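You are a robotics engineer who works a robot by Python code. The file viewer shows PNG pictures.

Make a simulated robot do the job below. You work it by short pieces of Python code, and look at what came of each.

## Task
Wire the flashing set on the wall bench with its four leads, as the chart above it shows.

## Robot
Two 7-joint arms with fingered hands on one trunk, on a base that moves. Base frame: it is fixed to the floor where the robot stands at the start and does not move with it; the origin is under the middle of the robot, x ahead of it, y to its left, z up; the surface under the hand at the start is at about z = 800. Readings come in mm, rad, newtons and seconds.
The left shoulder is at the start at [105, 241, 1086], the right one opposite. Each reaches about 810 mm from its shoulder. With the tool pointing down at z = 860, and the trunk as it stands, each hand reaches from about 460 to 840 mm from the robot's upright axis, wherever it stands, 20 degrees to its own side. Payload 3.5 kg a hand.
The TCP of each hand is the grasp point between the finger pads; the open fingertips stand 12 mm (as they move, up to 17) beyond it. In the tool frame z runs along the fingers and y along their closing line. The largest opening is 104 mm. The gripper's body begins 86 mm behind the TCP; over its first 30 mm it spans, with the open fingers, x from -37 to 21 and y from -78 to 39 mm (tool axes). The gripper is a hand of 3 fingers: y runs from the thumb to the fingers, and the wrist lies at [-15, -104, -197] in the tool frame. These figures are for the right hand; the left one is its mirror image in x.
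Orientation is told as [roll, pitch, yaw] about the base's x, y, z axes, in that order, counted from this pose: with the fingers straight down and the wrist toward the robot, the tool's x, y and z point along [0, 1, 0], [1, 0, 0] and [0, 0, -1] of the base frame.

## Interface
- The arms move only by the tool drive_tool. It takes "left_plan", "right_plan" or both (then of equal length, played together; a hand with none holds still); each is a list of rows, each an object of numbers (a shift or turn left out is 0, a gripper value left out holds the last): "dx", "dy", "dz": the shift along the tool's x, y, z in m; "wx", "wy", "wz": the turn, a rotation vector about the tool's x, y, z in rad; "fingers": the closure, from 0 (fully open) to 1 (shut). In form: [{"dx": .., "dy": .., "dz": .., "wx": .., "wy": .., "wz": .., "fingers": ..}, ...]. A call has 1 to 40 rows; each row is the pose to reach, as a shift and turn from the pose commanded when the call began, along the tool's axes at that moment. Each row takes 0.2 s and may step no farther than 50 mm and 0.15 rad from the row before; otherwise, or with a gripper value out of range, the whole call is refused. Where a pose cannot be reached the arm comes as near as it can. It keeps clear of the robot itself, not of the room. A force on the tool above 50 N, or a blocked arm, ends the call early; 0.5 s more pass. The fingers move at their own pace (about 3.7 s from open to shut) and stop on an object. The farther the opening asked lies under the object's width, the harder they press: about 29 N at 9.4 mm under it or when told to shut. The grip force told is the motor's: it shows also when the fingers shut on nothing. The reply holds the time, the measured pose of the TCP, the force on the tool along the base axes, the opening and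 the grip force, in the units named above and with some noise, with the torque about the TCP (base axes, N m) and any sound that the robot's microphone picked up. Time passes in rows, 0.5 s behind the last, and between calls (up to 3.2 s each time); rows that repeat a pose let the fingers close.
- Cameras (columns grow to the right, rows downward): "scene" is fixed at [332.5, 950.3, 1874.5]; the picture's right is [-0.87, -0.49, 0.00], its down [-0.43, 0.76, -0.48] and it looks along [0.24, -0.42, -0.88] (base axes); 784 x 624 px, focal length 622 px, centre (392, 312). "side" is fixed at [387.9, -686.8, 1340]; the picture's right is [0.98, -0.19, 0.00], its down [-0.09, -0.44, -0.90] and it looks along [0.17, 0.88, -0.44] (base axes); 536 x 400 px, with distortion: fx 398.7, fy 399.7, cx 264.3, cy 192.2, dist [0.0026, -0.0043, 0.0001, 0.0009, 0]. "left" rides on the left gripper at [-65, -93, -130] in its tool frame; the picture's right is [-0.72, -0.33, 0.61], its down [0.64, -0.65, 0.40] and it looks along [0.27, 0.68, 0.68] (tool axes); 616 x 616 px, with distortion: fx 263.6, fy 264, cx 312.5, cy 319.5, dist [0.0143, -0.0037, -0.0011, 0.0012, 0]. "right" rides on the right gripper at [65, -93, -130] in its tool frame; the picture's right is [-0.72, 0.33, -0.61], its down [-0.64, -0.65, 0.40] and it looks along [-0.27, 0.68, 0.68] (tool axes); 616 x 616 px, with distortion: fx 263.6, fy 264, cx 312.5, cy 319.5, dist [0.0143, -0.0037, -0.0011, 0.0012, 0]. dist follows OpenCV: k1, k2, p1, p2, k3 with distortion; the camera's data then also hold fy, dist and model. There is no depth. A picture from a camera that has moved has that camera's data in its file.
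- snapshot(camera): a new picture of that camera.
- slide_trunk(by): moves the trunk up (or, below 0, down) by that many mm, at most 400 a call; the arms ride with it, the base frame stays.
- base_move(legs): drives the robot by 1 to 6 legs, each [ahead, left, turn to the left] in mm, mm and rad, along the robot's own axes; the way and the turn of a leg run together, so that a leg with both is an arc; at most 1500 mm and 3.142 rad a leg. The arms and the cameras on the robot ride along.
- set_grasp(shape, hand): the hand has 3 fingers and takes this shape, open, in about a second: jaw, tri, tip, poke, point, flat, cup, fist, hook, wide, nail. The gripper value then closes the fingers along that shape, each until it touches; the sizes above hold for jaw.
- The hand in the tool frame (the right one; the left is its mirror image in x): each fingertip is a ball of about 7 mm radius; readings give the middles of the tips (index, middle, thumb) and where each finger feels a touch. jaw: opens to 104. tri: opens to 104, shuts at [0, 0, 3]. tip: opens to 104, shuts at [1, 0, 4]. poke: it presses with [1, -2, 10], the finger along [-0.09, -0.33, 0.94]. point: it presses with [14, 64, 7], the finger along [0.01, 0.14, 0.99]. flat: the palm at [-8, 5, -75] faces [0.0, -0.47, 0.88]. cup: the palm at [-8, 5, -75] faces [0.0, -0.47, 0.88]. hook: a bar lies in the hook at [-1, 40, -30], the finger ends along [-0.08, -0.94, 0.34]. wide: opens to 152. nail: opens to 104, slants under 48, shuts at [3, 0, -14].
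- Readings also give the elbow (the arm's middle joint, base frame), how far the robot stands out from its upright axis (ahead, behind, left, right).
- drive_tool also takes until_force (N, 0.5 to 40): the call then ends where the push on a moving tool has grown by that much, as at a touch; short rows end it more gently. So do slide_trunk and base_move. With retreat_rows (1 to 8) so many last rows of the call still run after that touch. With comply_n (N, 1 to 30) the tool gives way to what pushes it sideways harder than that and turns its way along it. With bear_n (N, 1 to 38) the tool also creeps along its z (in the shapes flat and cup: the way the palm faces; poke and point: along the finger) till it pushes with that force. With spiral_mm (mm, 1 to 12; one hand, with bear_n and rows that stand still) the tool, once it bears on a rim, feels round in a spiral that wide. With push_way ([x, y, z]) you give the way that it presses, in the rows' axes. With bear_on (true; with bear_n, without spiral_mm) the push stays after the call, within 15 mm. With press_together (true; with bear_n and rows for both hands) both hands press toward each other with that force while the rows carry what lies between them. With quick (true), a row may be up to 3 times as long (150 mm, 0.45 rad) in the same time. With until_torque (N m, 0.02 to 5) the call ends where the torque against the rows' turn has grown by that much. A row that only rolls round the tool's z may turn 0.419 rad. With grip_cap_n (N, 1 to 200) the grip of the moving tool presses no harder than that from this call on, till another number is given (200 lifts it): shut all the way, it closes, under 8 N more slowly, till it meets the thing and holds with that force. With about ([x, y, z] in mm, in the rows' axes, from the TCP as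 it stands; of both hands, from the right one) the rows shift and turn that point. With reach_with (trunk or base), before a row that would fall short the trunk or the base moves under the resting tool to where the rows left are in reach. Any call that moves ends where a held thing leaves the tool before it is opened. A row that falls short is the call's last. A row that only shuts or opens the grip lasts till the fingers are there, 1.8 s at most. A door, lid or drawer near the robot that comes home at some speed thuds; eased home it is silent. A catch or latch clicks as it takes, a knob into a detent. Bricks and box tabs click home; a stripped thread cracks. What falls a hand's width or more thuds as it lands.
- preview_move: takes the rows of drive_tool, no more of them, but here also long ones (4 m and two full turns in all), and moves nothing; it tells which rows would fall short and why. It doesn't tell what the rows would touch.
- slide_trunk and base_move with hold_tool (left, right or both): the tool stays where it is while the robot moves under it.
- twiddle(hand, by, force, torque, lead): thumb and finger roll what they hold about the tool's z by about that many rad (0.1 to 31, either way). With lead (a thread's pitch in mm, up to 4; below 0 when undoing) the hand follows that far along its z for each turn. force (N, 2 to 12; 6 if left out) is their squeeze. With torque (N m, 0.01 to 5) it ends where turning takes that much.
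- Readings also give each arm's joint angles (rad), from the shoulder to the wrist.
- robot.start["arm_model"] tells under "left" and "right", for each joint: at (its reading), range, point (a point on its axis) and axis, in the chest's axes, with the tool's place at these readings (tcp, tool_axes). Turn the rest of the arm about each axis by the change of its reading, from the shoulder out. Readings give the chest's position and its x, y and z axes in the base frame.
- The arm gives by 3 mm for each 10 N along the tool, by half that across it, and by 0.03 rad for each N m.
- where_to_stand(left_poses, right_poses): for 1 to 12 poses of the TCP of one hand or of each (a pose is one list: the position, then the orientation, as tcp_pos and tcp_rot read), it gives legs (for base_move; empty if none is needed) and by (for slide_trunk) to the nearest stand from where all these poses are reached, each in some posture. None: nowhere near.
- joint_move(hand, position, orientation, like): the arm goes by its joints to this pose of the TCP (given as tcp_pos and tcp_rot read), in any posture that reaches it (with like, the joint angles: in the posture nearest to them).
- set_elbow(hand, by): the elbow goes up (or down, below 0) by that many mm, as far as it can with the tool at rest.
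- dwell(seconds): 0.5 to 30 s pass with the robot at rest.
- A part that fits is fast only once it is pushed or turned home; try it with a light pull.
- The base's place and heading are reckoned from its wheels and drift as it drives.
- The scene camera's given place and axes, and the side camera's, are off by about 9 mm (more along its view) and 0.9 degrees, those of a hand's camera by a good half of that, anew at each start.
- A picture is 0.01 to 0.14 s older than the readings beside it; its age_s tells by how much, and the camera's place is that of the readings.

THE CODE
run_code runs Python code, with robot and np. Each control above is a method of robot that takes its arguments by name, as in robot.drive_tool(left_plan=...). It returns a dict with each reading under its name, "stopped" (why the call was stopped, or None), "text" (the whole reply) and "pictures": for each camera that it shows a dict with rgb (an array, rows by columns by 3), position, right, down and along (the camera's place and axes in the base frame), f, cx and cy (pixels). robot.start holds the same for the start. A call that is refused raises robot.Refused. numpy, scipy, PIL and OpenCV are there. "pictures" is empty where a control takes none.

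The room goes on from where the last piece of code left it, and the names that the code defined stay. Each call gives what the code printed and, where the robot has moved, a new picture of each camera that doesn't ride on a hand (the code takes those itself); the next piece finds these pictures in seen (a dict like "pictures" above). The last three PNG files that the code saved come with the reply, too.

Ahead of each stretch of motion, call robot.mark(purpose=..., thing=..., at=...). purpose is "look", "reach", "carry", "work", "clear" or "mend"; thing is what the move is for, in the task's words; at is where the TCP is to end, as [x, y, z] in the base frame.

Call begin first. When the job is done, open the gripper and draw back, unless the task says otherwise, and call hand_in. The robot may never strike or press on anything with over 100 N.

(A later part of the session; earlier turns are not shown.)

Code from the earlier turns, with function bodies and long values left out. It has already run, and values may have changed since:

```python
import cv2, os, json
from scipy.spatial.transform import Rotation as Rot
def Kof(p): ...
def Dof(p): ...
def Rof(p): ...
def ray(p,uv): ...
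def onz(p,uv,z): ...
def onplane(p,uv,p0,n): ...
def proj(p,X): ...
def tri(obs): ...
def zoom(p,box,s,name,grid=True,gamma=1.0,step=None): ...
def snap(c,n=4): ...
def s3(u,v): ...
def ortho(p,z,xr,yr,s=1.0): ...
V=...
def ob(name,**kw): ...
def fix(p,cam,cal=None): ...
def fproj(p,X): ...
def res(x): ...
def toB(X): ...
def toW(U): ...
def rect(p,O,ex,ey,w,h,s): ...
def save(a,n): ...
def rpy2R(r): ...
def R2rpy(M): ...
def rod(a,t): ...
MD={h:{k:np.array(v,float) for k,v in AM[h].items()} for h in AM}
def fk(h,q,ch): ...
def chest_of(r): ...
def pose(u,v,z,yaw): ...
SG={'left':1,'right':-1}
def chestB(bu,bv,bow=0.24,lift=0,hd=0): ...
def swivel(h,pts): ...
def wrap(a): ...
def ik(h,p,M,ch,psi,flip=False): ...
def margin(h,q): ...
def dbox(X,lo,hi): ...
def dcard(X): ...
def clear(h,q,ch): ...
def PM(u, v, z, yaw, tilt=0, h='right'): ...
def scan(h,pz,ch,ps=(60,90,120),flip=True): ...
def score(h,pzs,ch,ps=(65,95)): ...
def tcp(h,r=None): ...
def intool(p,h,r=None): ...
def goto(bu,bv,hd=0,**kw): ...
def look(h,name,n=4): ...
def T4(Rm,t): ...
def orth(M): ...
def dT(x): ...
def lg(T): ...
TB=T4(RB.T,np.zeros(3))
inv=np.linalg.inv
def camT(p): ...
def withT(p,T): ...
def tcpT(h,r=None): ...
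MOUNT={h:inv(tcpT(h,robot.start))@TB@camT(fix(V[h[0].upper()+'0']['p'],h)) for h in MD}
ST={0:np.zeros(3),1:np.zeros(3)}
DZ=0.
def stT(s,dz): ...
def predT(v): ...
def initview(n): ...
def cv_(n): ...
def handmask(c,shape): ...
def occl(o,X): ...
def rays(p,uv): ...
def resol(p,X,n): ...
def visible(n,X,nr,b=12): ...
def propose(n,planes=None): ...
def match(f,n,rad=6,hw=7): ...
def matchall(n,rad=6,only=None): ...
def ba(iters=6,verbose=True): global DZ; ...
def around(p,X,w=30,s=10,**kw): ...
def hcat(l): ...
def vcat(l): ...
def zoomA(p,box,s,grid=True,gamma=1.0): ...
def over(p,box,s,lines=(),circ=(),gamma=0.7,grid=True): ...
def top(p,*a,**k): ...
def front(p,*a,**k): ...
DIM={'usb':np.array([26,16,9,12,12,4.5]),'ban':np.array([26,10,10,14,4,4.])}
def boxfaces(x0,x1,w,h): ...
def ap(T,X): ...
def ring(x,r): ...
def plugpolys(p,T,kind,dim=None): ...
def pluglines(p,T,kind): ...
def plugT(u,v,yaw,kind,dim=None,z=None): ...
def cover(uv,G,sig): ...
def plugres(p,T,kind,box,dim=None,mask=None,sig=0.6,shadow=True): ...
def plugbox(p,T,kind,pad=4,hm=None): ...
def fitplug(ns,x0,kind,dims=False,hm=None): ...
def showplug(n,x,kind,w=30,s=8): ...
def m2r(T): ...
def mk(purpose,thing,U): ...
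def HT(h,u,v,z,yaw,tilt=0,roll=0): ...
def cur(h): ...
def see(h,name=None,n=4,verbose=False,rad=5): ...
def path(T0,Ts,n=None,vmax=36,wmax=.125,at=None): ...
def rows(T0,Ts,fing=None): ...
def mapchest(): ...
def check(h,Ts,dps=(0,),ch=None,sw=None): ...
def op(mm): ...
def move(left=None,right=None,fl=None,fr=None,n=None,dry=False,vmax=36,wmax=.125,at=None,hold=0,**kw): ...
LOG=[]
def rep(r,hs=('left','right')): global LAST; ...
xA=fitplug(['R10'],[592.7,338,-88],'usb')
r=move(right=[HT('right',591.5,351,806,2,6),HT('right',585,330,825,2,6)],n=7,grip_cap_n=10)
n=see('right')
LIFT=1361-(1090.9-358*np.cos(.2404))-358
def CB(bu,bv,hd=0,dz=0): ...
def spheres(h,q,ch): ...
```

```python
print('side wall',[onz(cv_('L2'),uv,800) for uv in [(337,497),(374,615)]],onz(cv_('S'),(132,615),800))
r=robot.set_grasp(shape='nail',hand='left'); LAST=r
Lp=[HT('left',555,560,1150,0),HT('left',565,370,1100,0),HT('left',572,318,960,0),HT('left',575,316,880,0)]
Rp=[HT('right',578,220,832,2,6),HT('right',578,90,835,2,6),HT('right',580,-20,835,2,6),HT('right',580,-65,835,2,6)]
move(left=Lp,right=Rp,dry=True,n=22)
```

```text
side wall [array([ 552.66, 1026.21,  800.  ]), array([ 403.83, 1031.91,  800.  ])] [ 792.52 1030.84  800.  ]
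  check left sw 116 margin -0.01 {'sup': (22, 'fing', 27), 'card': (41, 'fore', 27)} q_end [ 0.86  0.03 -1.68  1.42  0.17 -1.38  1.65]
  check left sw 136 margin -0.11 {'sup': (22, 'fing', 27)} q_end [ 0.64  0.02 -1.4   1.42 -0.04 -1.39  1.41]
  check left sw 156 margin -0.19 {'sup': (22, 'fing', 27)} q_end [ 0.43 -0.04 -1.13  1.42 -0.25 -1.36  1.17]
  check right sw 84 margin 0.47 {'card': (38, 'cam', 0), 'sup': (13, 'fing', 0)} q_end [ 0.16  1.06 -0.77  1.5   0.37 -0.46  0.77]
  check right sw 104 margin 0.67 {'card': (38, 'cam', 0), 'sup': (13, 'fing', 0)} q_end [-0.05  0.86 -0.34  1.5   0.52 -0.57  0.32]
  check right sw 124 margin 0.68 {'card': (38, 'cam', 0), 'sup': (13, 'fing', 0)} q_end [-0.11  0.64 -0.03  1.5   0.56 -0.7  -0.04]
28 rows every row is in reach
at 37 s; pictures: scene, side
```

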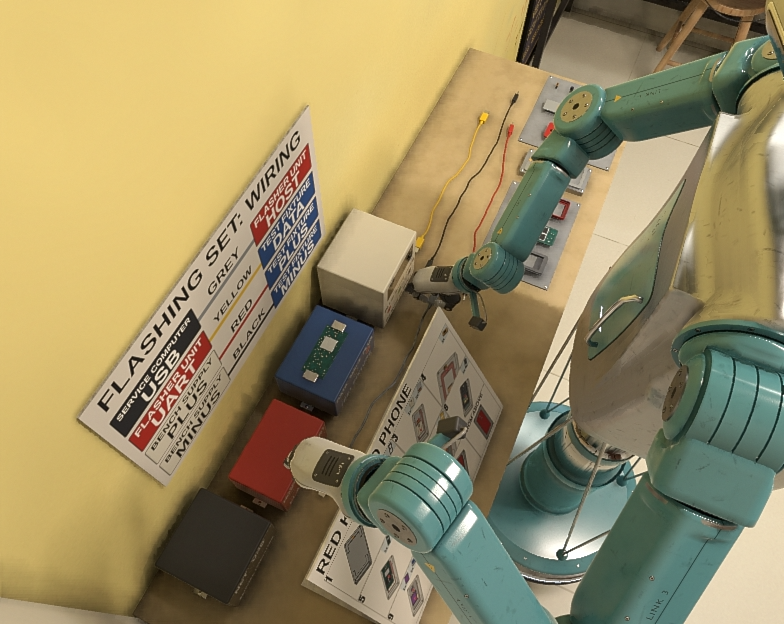

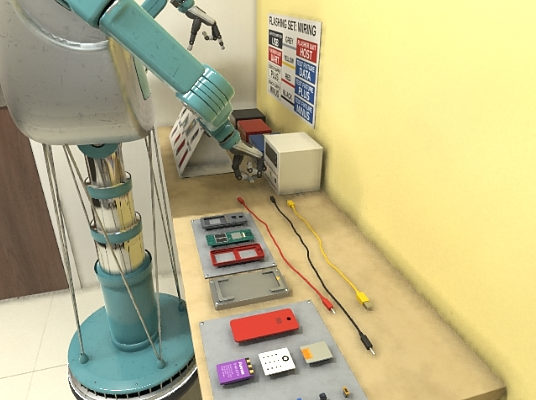

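```python
Lp=[HT('left',558,560,1140,-22),HT('left',568,370,1085,-25),HT('left',572,318,955,-8),HT('left',575,316,870,0)]
move(left=Lp,right=Rp,dry=True,n=22)
mk('carry','grey lead',[580,-65,835])
r=move(left=Lp,right=Rp,fl=op(26),vmax=42)
n=see('left',verbose=True); save(hcat([over(cv_(n),(200,200,616,616),2),top(cv_(n),555,625,285,365,z=808,s=9,st=10,gamma=.7)]),'a.png')
```

```text
check left sw 116 margin 0.06 {'sup': (22, 'fing', 27), 'card': (39, 'fore', 27)} q_end [ 0.84  0.02 -1.69  1.39  0.16 -1.35  1.66]
  check left sw 136 margin 0.06 {'sup': (22, 'fing', 27), 'card': (48, 'fore', 27)} q_end [ 0.63  0.02 -1.41  1.39 -0.05 -1.36  1.42]
  check left sw 156 margin 0.02 {'sup': (22, 'fing', 27)} q_end [ 0.43 -0.05 -1.14  1.39 -0.26 -1.33  1.19]
  check right sw 84 margin 0.47 {'card': (38, 'cam', 0), 'sup': (13, 'fing', 0)} q_end [ 0.16  1.06 -0.77  1.5   0.37 -0.46  0.77]
  check right sw 104 margin 0.67 {'card': (38, 'cam', 0), 'sup': (13, 'fing', 0)} q_end [-0.05  0.86 -0.34  1.5   0.52 -0.57  0.32]
  check right sw 124 margin 0.68 {'card': (38, 'cam', 0), 'sup': (13, 'fing', 0)} q_end [-0.11  0.64 -0.03  1.5   0.56 -0.7  -0.04]
28 rows every row is in reach
t 42.5 stopped: None | base [181.1  385.67] 0.6 chest [ 196.  377. 1361.] ['right_touch: [[0.4, 7.5, -11.1], -, [1.2, -9.3, -11.1]]']
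  left [576.  315.9 869.3] rpy [ 0.1  0.  -0.2] F [-0.6 -0.4  0.5] M [-0.02 -0.01 -0.04] w 26.8 g 0.0 tips [-1.6, 19.9, -13.6] [-1.2, -21.3, -15.9]
     q [ 0.49 -0.02 -1.22  1.38 -0.19 -1.34  1.25] m0.38 sw 150 elb [ 356.  584. 1094.] {'card': (56, 'fore'), 'sup': (21, 'fing')}
  right [577.9 -65.3 832.8] rpy [-5.7 -0.   2.1] F [-0.4 -0.1 -0.4] M [-0.01 -0.03 -0.05] w 11.4 g 9.6 tips [3.1, 12.6, -13.6] [2.8, -16.0, -15.6]
     q [ 0.9   1.15 -1.84  1.5  -0.08 -0.39  1.67] m0.72 sw 54 elb [ 323. -128. 1258.] {}
ba 215 {'R8': (46, 0.05), 'R9': (52, 0.05), 'R10': (73, 0.07), 'R11': (69, 0.06), 'R12': (33, 0.05), 'R13': (34, 0.06), 'R14': (58, 0.06), 'L15': (41, 0.07)} step 0.24
 ST {0: array([-2.04, -0.11, -5.23]), 1: array([-2.49, -2.82, -7.46])} DZ 0.03 {'sup': -0.0, 'fix': -0.0, 'fl': 0.0, 'pc': 0.0, 'chart': -2.1, 'card': 2.2, 'tab': 0.0, 'pcb': -2.6}
 mount {'left': array([ -64.52,  -92.04, -131.36,   -7.97,   -5.32,   -3.82]), 'right': array([  63.91,  -97.91, -128.68,    0.67,    1.36,   10.09])}
 kin {'R12': array([-0.2,  0.1, -0.2,  0.4,  0.3,  0.8]), 'R13': array([ 0.4, -0.6,  0.4,  0.9,  0.1,  1.1]), 'R14': array([-0.5, -0.3,  0.2, -0.7,  0.8,  0.6]), 'L15': array([-0.4,  0.2,  0. ,  0.2, -0.5,  0.2])}
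L15 matched 35 new 8 kin [-0.4  0.2  0.   0.2 -0.5  0.2] tcp [575.67 318.03 870.47] [ 0.1  0.  -0.2]
at 42 s; pictures: scene, side, a.png
```

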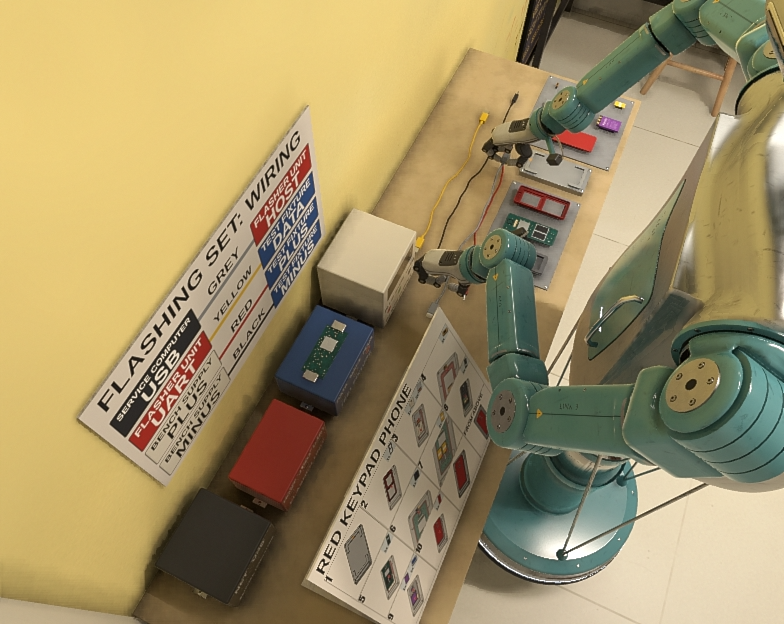

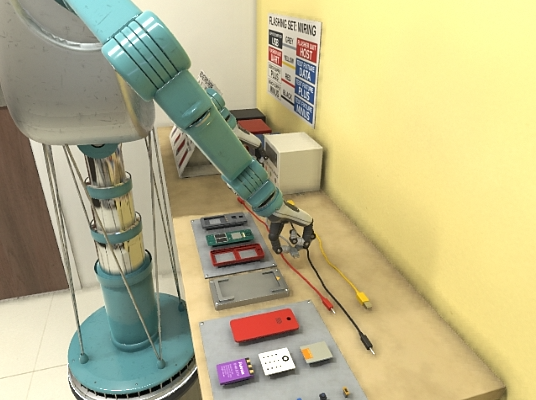

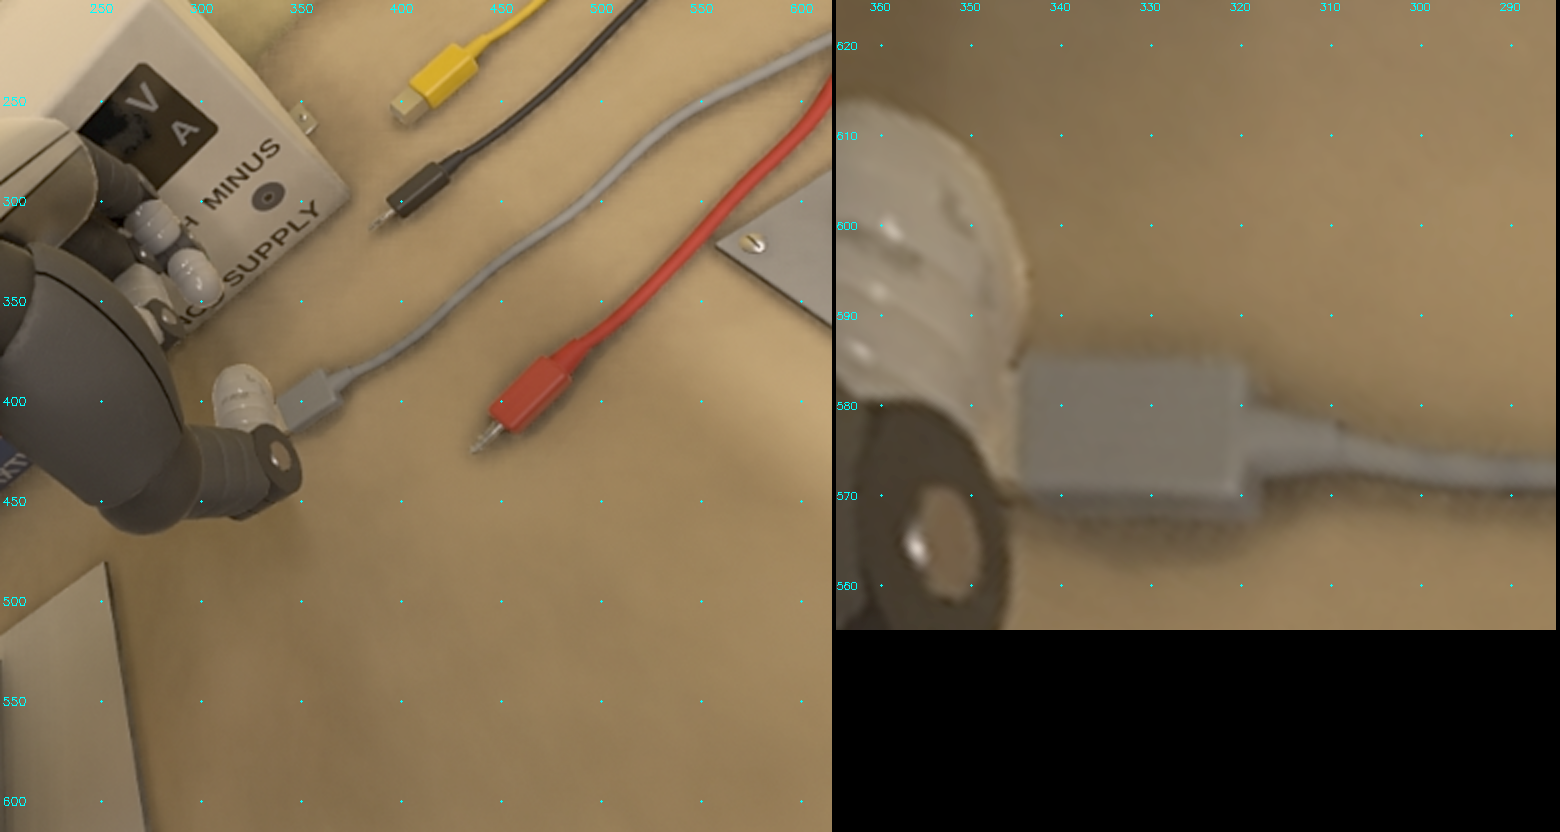

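```python
def follow(h,q,Ts,ch,sub=3):
    q=np.array(q,float); out=[]; rg=MD[h]['range']
    for T in Ts:
        T=inv(TB)@T
        for k in range(sub+2):
            p,M,pts,ax=fk(h,q,ch); e=np.r_[(T[:3,3]-p)/1000,Rot.from_matrix(T[:3,:3]@M.T).as_rotvec()]/max(sub-k,1)
            J=np.r_[np.cross(ax,(p-pts)/1000).T,ax.T]; dq=J.T@np.linalg.solve(J@J.T+1e-5*np.eye(6),e)
            bad=(q+dq<rg[:,0]+.03)|(q+dq>rg[:,1]-.03)
            if bad.any(): J[:,bad]=0; dq=J.T@np.linalg.solve(J@J.T+1e-4*np.eye(6),e)
            q=q+dq
        out.append((q.copy(),np.linalg.norm(fk(h,q,ch)[0]-T[:3,3])))
    return out
def check(h,Ts,dps=None,ch=None,sw=None,q=None,lim=50):
    ch=ch or mapchest(); q=LAST[h+'_joint angles'] if q is None else q; w={};mm=9;er=0;sws=[]
    for i,(q,e) in enumerate(follow(h,q,Ts,ch)):
        mm=min(mm,margin(h,q).min()); er=max(er,e); sws.append(int(np.degrees(swivel(h,fk(h,q,ch)[2]))))
        for k,v in clear(h,q,ch).items():
            if v[0]<w.get(k,(lim,))[0]: w[k]=v+(i,)
    print('  check',h,'sw',sws[0],sws[len(sws)//2],sws[-1],'margin %.2f err %.1f'%(mm,er),w,'q_end',q); return q
prev=LOG[-2]
for h,W in (('left',Lp),('right',Rp)):
    check(h,path(stT(ST[1],DZ)@tcpT(h,prev),W,24),q=prev[h+'_joint angles'])
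n='L15'; p=withT(V[n]['p'],MOUNT['left']); tp=LAST['left_fingertips']
a1=over(p,(280,315,380,430),7,circ=[(tp[0],7),(tp[2],7)])
p=withT(V['R11']['p'],MOUNT['right']); tp=V['R11']['r']['right_fingertips']
a2=over(p,(260,300,360,415),7,circ=[(tp[0],7),(tp[2],7)]); save(hcat([a1,a2]),'a.png')
hm=np.ones((616,616),np.uint8); cv2.fillPoly(hm,[np.array([(300,375),(333,382),(338,398),(338,409),(345,417),(353,430),(353,470),(250,470)])],0)
xB=fitplug([n],[577.7,344,90],'usb',hm=hm); print(xB,fitplug([n],[668,214,90],'usb',True),fitplug([n],[628,256,90],'ban',True),fitplug([n],[535,275,100],'ban',True))
save(hcat([showplug(n,xB,'usb'),over(cv_(n),(380,210,460,320),6),over(cv_(n),(425,360,505,435),6)]),'b.png')
```

```text
check left sw 135 144 155 margin 0.06 err 0.0 {'sup': (23, 'fing', 22)} q_end [ 0.43 -0.05 -1.15  1.38 -0.26 -1.32  1.2 ]
  check right sw 103 73 53 margin 0.68 err 0.0 {'card': (38, 'cam', 0), 'sup': (13, 'fing', 0)} q_end [ 0.91  1.15 -1.85  1.49 -0.08 -0.4   1.67]
[578.54 343.67  88.49] [667.64 213.66  89.55  25.17  15.43   8.34  12.02] [626.98 256.39  88.47  26.46   9.6    7.21  13.57] [533.59 274.84 100.71  25.12   9.15   7.93  12.17]
at 42 s; pictures: a.png, b.png
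```

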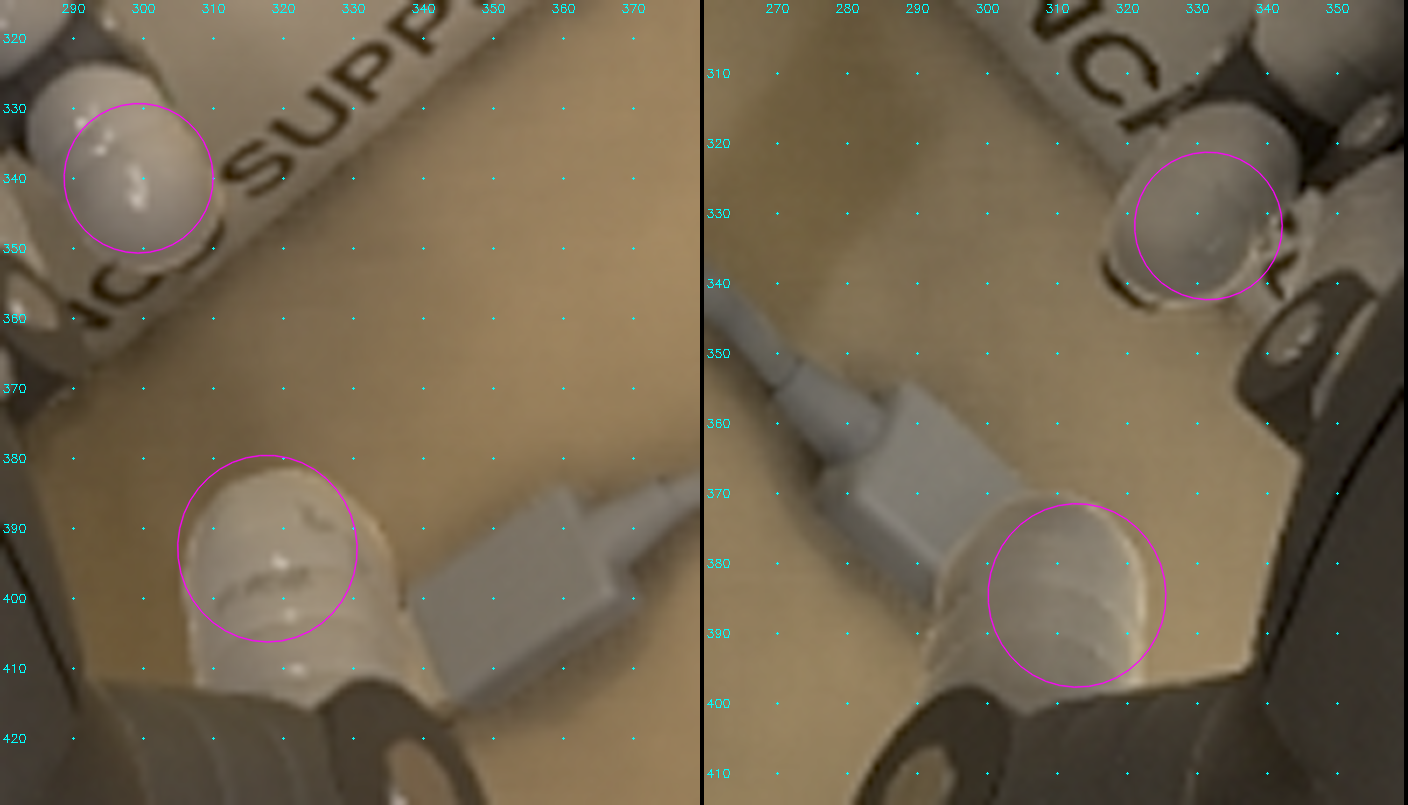

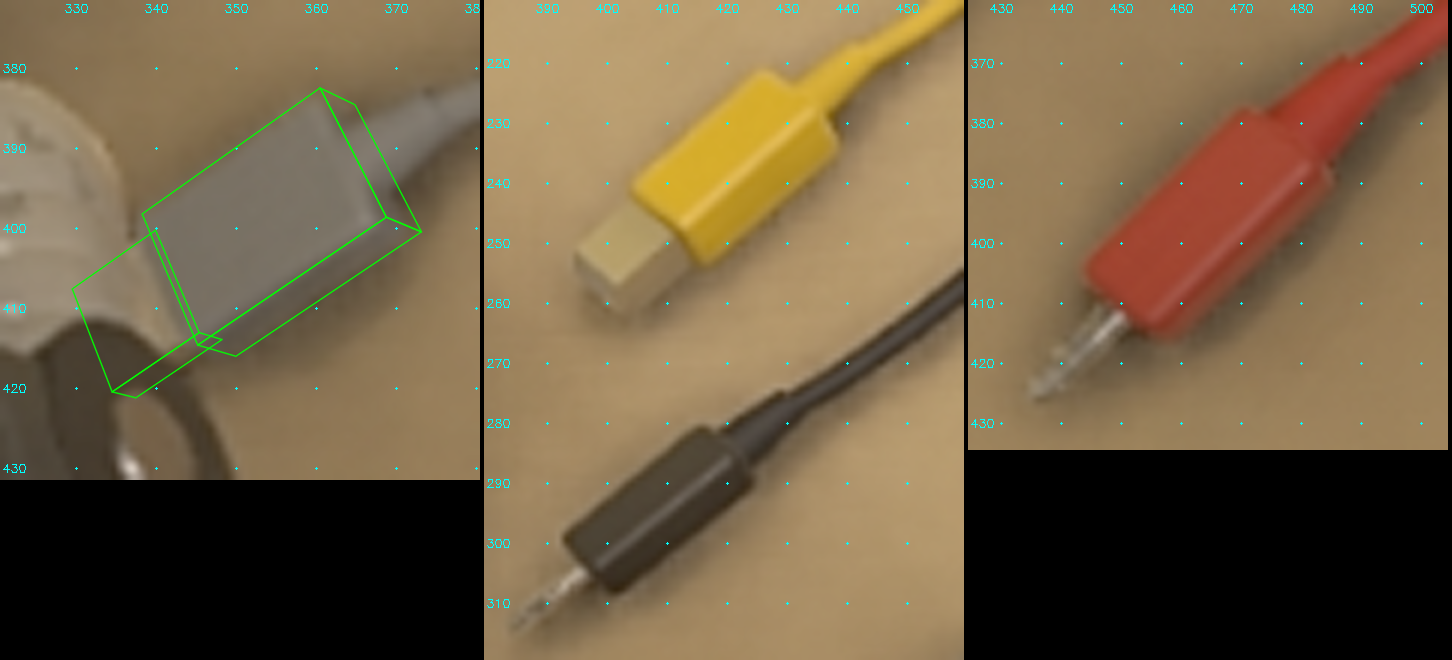

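```python
DIM['usb']=np.array([24.5,15.3,8,12,12,4.5]); DIM['ban']=np.array([26,9.2,8.2,13.5,4,4.])
W=[HT('left',579.5,327.5,815,-1,5),HT('left',579.5,327.5,803,-1,5)]
move(left=W,dry=True)
mk('reach','grey lead',[579.5,327.5,793])
move(left=W,n=6)
r=move(left=[HT('left',579.5,327.5,789,-1,5)],n=6,until_force=3)
n=see('left'); save(over(cv_(n),(255,305,365,425),7,lines=pluglines(cv_(n),plugT(578,344,89,'usb'),'usb')),'a.png')
```

```text
check left sw 148 148 148 margin 0.29 err 0.0 {'sup': (18, 'fing', 1), 'card': (43, 'fore', 2)} q_end [ 0.49 -0.11 -1.27  1.04 -0.26 -1.16  1.32]
3 rows every row is in reach
t 44.0 stopped: None | base [181.1  385.67] 0.6 chest [ 195.  379. 1362.] ['right_touch: [[1.3, 6.1, -9.6], -, [2.0, -8.9, -12.4]]']
  left [578.8 327.2 802.5] rpy [ 5.   0.  -0.7] F [-0.3  0.1  0.4] M [ 0.01 -0.01  0.01] w 26.8 g 0.1 tips [-1.6, 19.9, -13.6] [-1.2, -21.3, -15.9]
     q [ 0.59 -0.09 -1.46  1.04 -0.11 -1.18  1.45] m0.31 sw 135 elb [ 376.  564. 1111.] {'card': (37, 'fore'), 'sup': (19, 'fing')}
t 45.8 stopped: stopped in row 6 (left hand): the force on the tool changed by as much as was asked; the commanded pose now lies on the row's line, as far along as the tool got | base [181.1  385.67] 0.6 chest [ 195.  379. 1362.] ['left_touch: [[-6.1, 16.7, -6.9], -, -]', 'right_touch: [[0.4, 7.2, -10.3], -, [2.2, -8.4, -11.8]]', "stopped in row 6 (left hand): the force on the tool changed by as much as was asked; the commanded pose now lies on the row's line, as far along as the tool got"]
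  left [579.5 327.6 793.9] rpy [ 5. -0. -1.] F [-0.7 -0.   1.7] M [-0.04 -0.04 -0.02] w 26.3 g 0.1 tips [-1.6, 19.9, -13.6] [-1.2, -21.3, -15.9]
     q [ 0.59 -0.11 -1.46  0.98 -0.13 -1.14  1.45] m0.30 sw 135 elb [ 373.  559. 1110.] {'card': (36, 'fore'), 'sup': (18, 'fing')}
L16 matched 12 new 10 kin [ 0.  -0.1 -0.3  0.5 -0.   0.4] tcp [579.41 327.27 793.99] [ 5.  -0.1 -1. ]
at 46 s; pictures: scene, side, a.png
```

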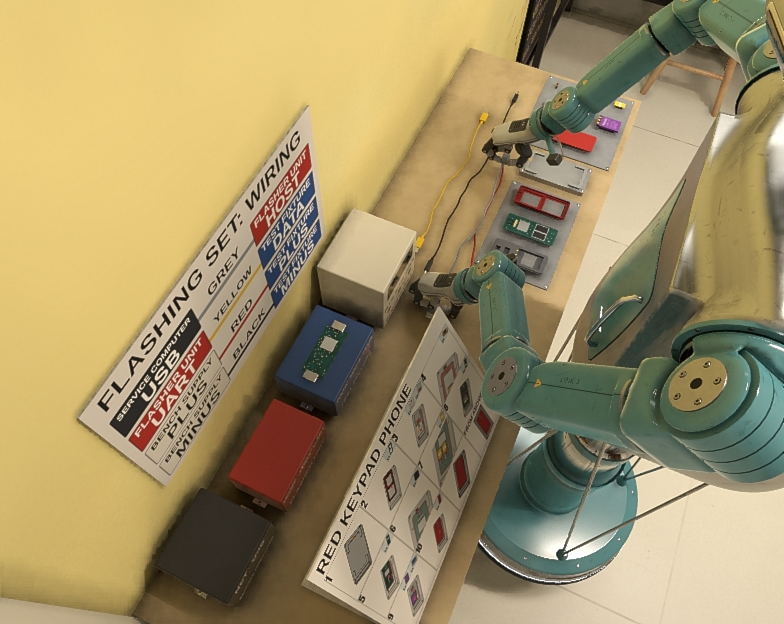

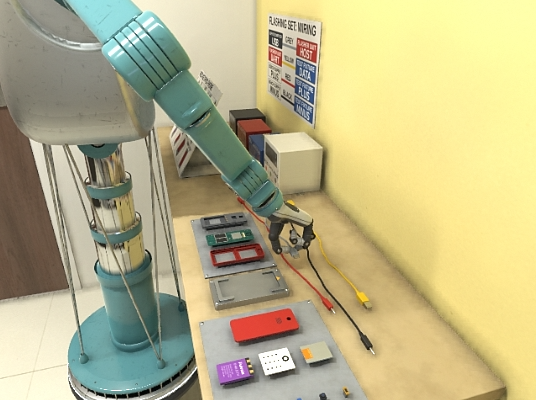

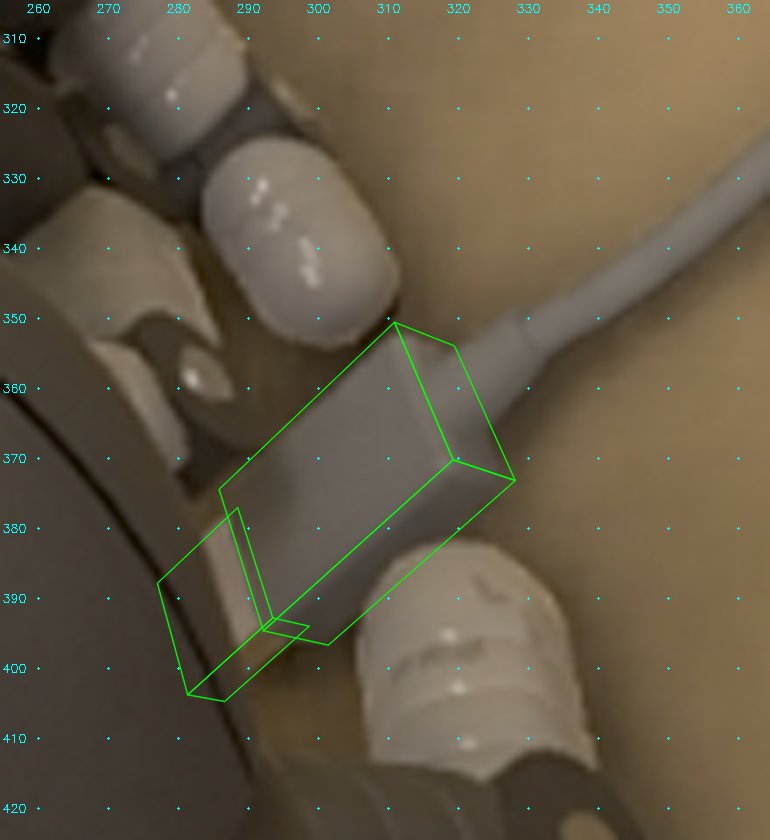

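```python
r=robot.drive_tool(left_plan=[dict(fingers=1.0)]*8,grip_cap_n=6,bear_n=3); rep(r,['left'])
n=see('left'); save(over(cv_(n),(255,305,365,425),8,lines=pluglines(cv_(n),plugT(577,344,89,'usb'),'usb')),'a.png')
```

```text
t 48.8 stopped: None | base [181.1  385.67] 0.6 chest [ 195.  379. 1362.] ['left_mean force: [-0.37, 0.31, 3.29]', 'left_touch: [[-1.6, 9.0, -10.0], -, [-1.9, -9.3, -14.3]]', 'right_mean force: [0.18, 0.07, -0.06]', 'right_touch: [[1.0, 7.5, -10.4], -, [1.4, -8.7, -12.3]]']
  left [579.4 326.9 793.6] rpy [ 4.9 -0.1 -1. ] F [-0.3  0.2  2.1] M [-0.03 -0.04 -0.03] w 12.7 g 6.2 tips [-2.1, 13.7, -13.7] [-2.4, -14.8, -16.2]
     q [ 0.59 -0.11 -1.46  0.98 -0.13 -1.14  1.45] m0.29 sw 135 elb [ 373.  559. 1110.] {'card': (36, 'fore'), 'sup': (18, 'fing')}
L17 matched 18 new 1 kin [-0.1  0.2 -0.1  0.1 -0.4  0.2] tcp [579.19 327.16 793.89] [ 5.  -0.1 -1. ]
at 49 s; pictures: scene, side, a.png
```

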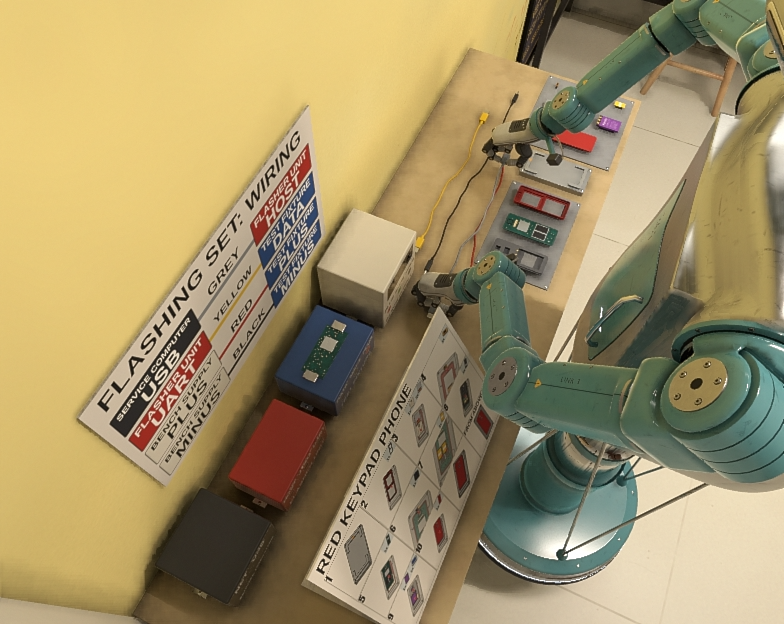

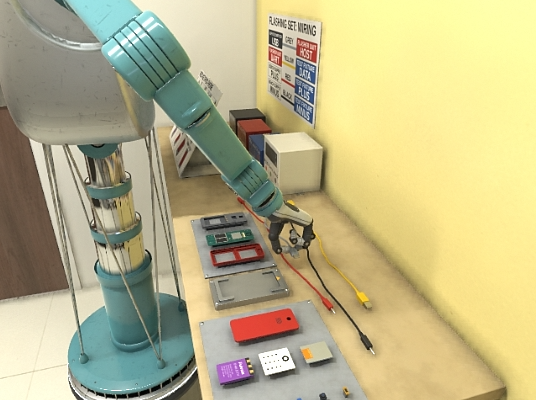

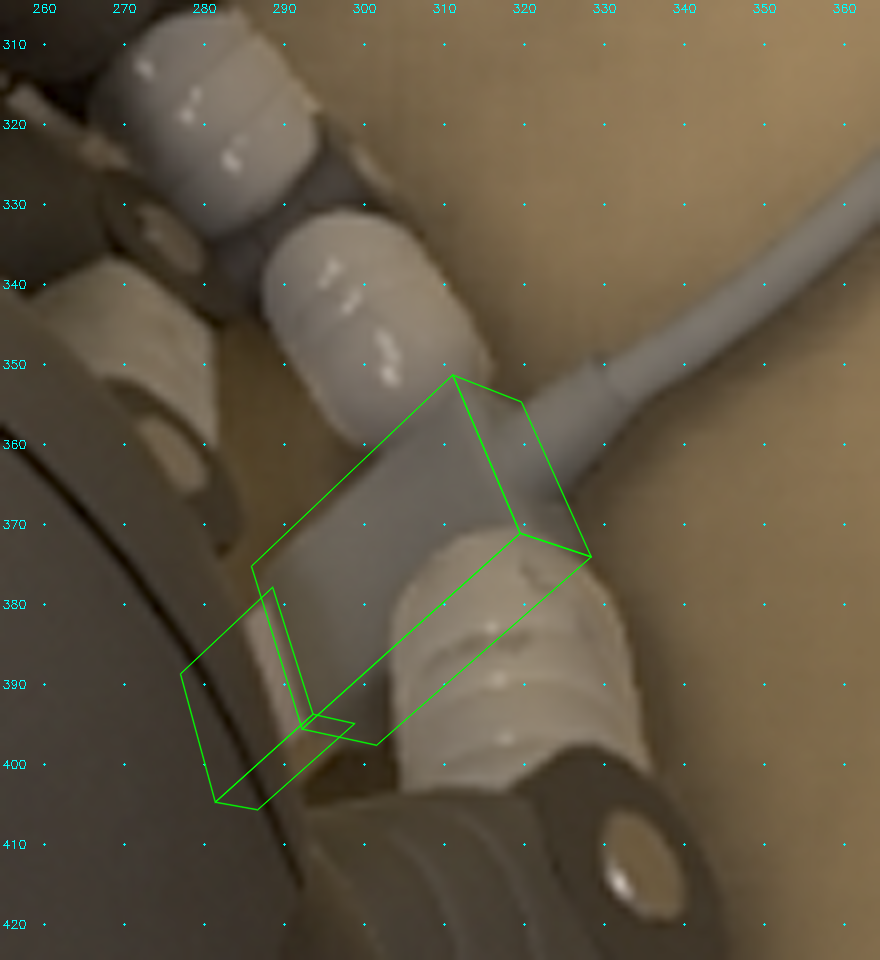

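```python
def topP(n,x,kind,s=12):
    T=plugT(*x[:3],kind); Lb,W,H,l=DIM[kind][:4]; a=rect(cv_(n),ap(T,[-40,18,H/2]),T[:3,0],-T[:3,1],56,36,s).astype(float); lo,hi=np.percentile(a,[2,99]); a=(np.clip((a-lo)/(hi-lo),0,1)**.8*255).astype(np.uint8).copy()
    for xx in(-Lb,0):
        for yy in(-W/2,W/2): cv2.drawMarker(a,(int((xx+40)*s),int((18-yy)*s)),(0,255,0),cv2.MARKER_CROSS,40,1)
    cv2.line(a,(0,18*s),(5*s,18*s),(0,255,0),1); return a
save(vcat([hcat([topP('L16',[578,344,89],'usb'),topP('L17',[576.8,344,89],'usb')]),hcat([topP('R12',[592.7,338.3,-88],'usb'),topP('R13',[588,338.3,-88],'usb')])]),'a.png')
Lp=[HT('left',579.5,326,812,-1,5),HT('left',582,305,890,-25,5),HT('left',605,315,985,-70,5),HT('left',640,390,1025,-88,5)]
Rp=[HT('right',579,-58,842,3,6),HT('right',585,-35,900,25,6),HT('right',608,5,985,68,6),HT('right',645,85,1025,88,6)]
move(left=Lp,right=Rp,dry=True)
```

```text
check left sw 135 115 99 margin 0.31 err 0.0 {'card': (36, 'fore', 0), 'sup': (18, 'fing', 0)} q_end [ 1.23  0.45 -1.49  1.53  1.51 -0.87 -0.6 ]
  check right sw 54 53 63 margin 0.07 err 5.5 {} q_end [ 1.7   0.97 -2.2   1.46 -0.66  0.78  1.51]
20 rows every row is in reach
at 49 s; pictures: scene, side, a.png
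```

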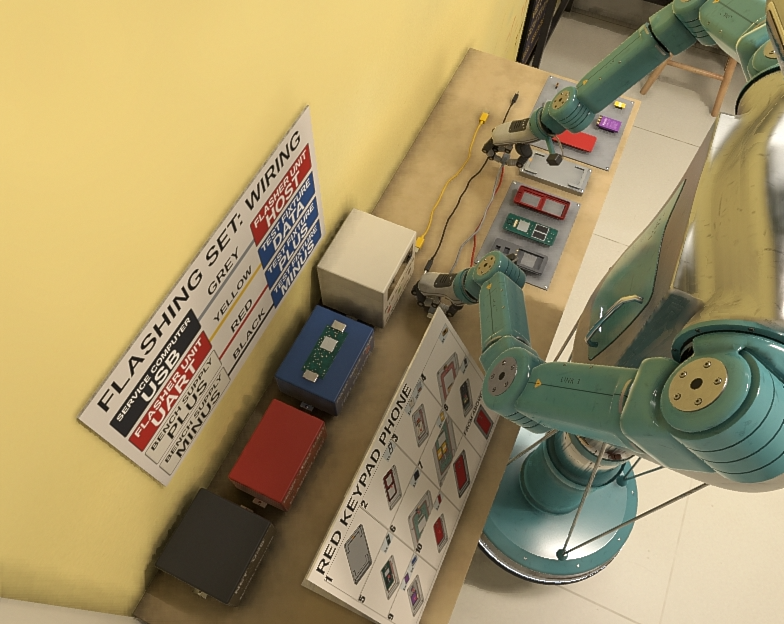

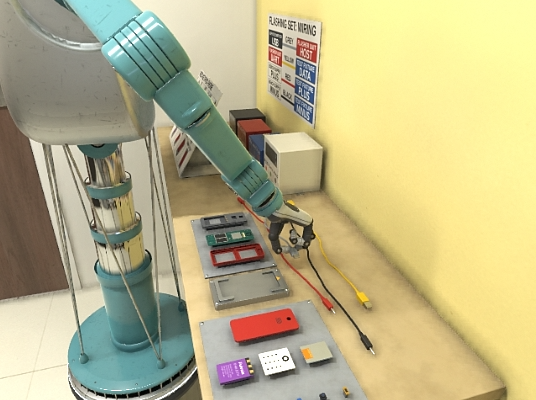

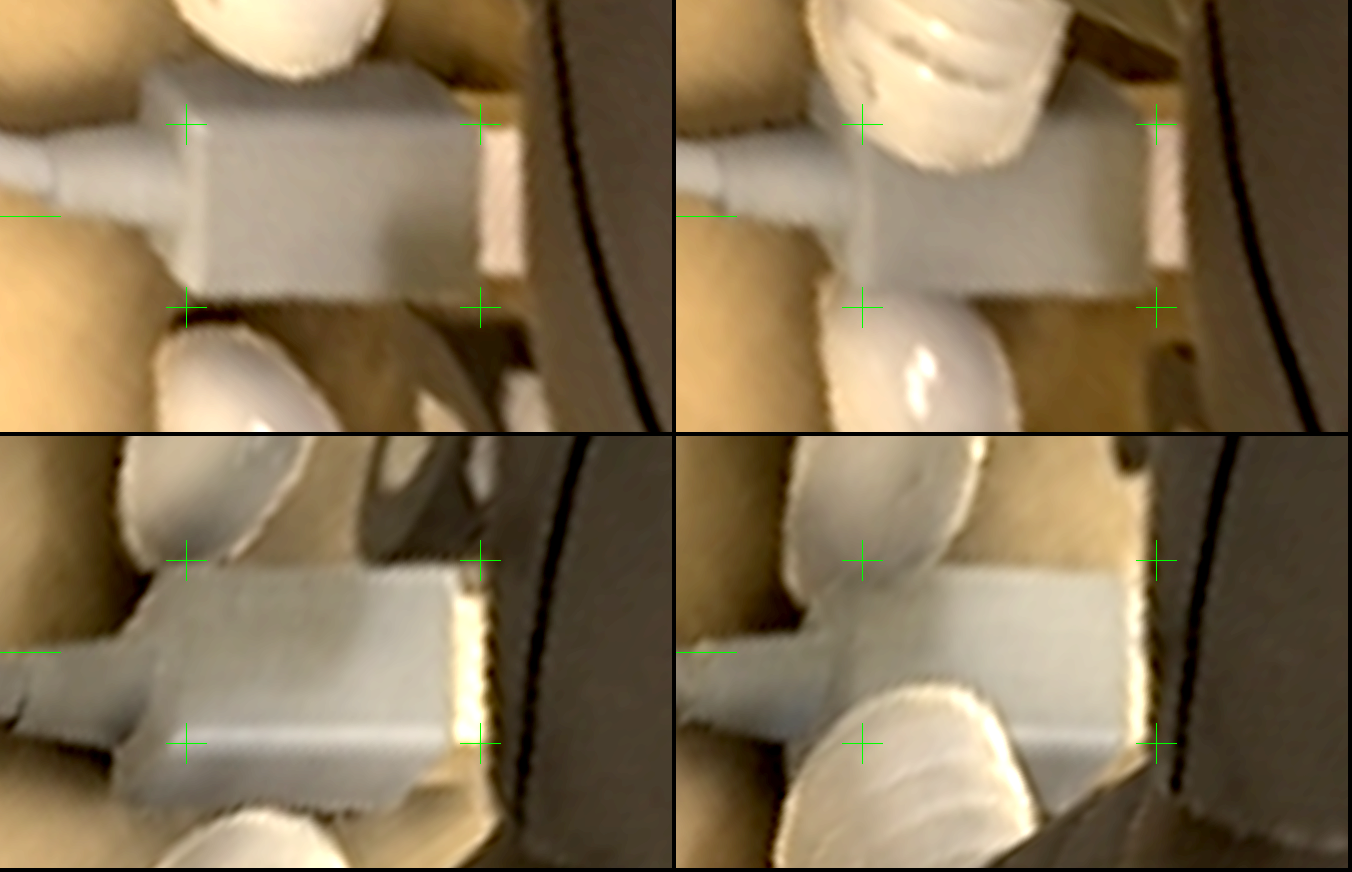

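```python
PC={'left':inv(V['L17']['T'])@plugT(576.1,344,89.3,'usb'),'right':inv(V['R13']['T'])@plugT(588,340.3,-88.6,'usb')}
for h in PC: print(h,MOUNT[h]@PC[h])
def qs(h,W,q=None,ch=None,T0=None,n=24,k=3):
    for q,e in follow(h,LAST[h+'_joint angles'] if q is None else q,path(cur(h) if T0 is None else T0,W,n),ch or mapchest())[k-1::k]: print('   ',q,round(e,1))
qs('right',Rp); print()
Rp2=[HT('right',579,-58,845,2,6),HT('right',585,-20,940,8,6),HT('right',610,60,1015,40,6),HT('right',645,190,1030,88,6)]
qs('right',Rp2)
```

```text
left [[ 1.   -0.01  0.09 17.59]
 [-0.01 -1.    0.   -3.37]
 [ 0.09 -0.   -1.   -8.63]
 [ 0.    0.    0.    1.  ]]
right [[ -0.99  -0.01  -0.11 -14.28]
 [ -0.01   1.     0.    -3.25]
 [  0.11   0.    -0.99  -8.64]
 [  0.     0.     0.     1.  ]]
    [ 0.95  1.17 -1.87  1.55 -0.04 -0.41  1.6 ] 0.0
    [ 1.08  1.22 -1.97  1.62  0.03 -0.31  1.43] 0.0
    [ 1.41  1.24 -2.28  1.66  0.2  -0.13  1.15] 0.0
    [ 1.7   1.21 -2.53  1.65 -0.49  0.12  1.71] 0.0
    [ 1.75  1.2  -2.47  1.59 -0.55  0.4   1.58] 0.0
    [ 1.78  1.13 -2.41  1.54 -0.56  0.59  1.48] 0.0
    [ 1.78  1.02 -2.37  1.5  -0.55  0.69  1.45] 0.0
    [ 1.78  0.93 -2.33  1.46 -0.54  0.75  1.44] 0.0

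    [ 0.97  1.18 -1.88  1.58 -0.   -0.45  1.6 ] 0.0
    [ 1.15  1.28 -1.95  1.79  0.2  -0.52  1.37] 0.0
    [ 1.34  1.35 -2.    1.95  0.44 -0.55  1.06] 0.0
    [ 1.56  1.33 -2.09  1.98  0.88 -0.48  0.49] 0.0
    [ 1.69  1.2  -2.18  1.91  1.36 -0.41 -0.1 ] 0.0
    [ 1.65  1.07 -2.1   1.81  1.79 -0.47 -0.65] 0.0
    [ 1.58  0.95 -1.98  1.7   2.   -0.61 -0.98] 0.0
    [ 1.53  0.86 -1.91  1.6   2.09 -0.71 -1.16] 0.0
at 49 s; pictures: none, as the robot has not moved
```

```python
Lp=[HT('left',579.5,326,815,-1,5),HT('left',583,318,930,-12,5),HT('left',610,365,1015,-48,5),HT('left',645,490,1030,-88,5)]
move(left=Lp,right=Rp2,dry=True,at=[1,3,5,7.5])
mk('carry','grey lead',[630,869,828])
r=move(left=Lp,right=Rp2,at=[1,3,5,7.5],grip_cap_n=12)
nl=see('left',rad=7);nr=see('right',rad=7,verbose=True)
save(hcat([over(cv_(nl),(0,0,616,616),1.3,grid=False),over(cv_(nr),(0,0,616,616),1.3,grid=False)]),'a.png')
def inhand(n,kind,w=40,s=7):
    h=V[n]['cam']; p=cv_(n); T=V[n]['T']@PC[h]; return around(p,ap(T,[-12,0,0]),w,s,lines=pluglines(p,T,kind))
save(hcat([inhand(nl,'usb'),inhand(nr,'usb')]),'b.png')
```

```text
check left sw 135 125 103 margin 0.30 err 0.0 {'card': (36, 'fore', 0), 'sup': (17, 'fing', 9)} q_end [ 1.1   0.68 -1.28  1.6   1.58 -1.   -0.82]
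  check right sw 54 68 75 margin 0.39 err 0.0 {} q_end [ 1.53  0.86 -1.91  1.6   2.09 -0.71 -1.16]
29 rows every row is in reach
t 55.1 stopped: None | base [181.1  385.67] 0.6 chest [ 195.  381. 1361.] ['left_touch: [[-1.1, 7.0, -10.1], -, [-2.0, -9.2, -11.5]]', 'right_touch: [[1.4, 5.5, -11.0], -, [2.1, -9.7, -12.3]]']
  left [ 645.9  490.9 1026.8] rpy [  5.1  -0.3 -87.9] F [-0.5  0.3 -0.1] M [ 0.02 -0.    0.  ] w 10.7 g 12.1 tips [-3.7, 12.3, -12.4] [-4.3, -14.3, -14.7]
     q [ 1.13  0.69 -1.33  1.6   1.6  -0.96 -0.83] m0.92 sw 101 elb [ 441.  792. 1252.] {}
  right [ 644.6  190.8 1028.9] rpy [-5.7  0.1 88.1] F [ 0.2 -0.5 -0.7] M [-0.01  0.   -0.01] w 10.1 g 11.9 tips [4.5, 10.9, -15.1] [3.7, -14.8, -14.2]
     q [ 1.51  0.86 -1.88  1.6   2.06 -0.73 -1.15] m0.69 sw 76 elb [ 431.  -70. 1331.] {}
L18 matched 33 new 9 kin [-0.8 -0.5 -1.1  0.3 -0.9 -0.8] tcp [ 644.23  491.03 1028.69] [  5.1  -0.3 -87.9]
ba 270 {'R12': (33, 0.05), 'R13': (34, 0.07), 'R14': (58, 0.07), 'L15': (43, 0.07), 'L16': (22, 0.07), 'L17': (19, 0.07), 'L18': (42, 0.12), 'R19': (72, 0.09)} step 0.27
 ST {0: array([-3.18, -0.06, -3.33]), 1: array([-3.37, -2.94, -5.92])} DZ 0.62 {'sup': -0.0, 'fix': -0.0, 'fl': 0.0, 'pc': 0.0, 'chart': -2.0, 'card': 2.5, 'tab': 0.0, 'pcb': -2.7}
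 mount {'left': array([ -66.45,  -90.8 , -131.02,   -6.39,   -5.96,   -3.51]), 'right': array([  62.15,  -96.44, -127.74,   -0.02,    2.87,   10.82])}
 kin {'L16': array([ 0.1, -0.3, -0.1,  0.4,  0.2,  0.3]), 'L17': array([ 0. ,  0.2, -0. ,  0.1, -0.3,  0.3]), 'L18': array([-1. , -0.5, -0.8,  0.2, -1.1, -0.5]), 'R19': array([ 0.4, -0.1,  0.1, -0.8,  1. ,  0.5])}
R19 matched 68 new 5 kin [ 0.4 -0.1  0.1 -0.8  1.   0.5] tcp [ 643.94  191.92 1029.78] [-5.8  0.1 88.1]
at 55 s; pictures: scene, side, a.png, b.png
```

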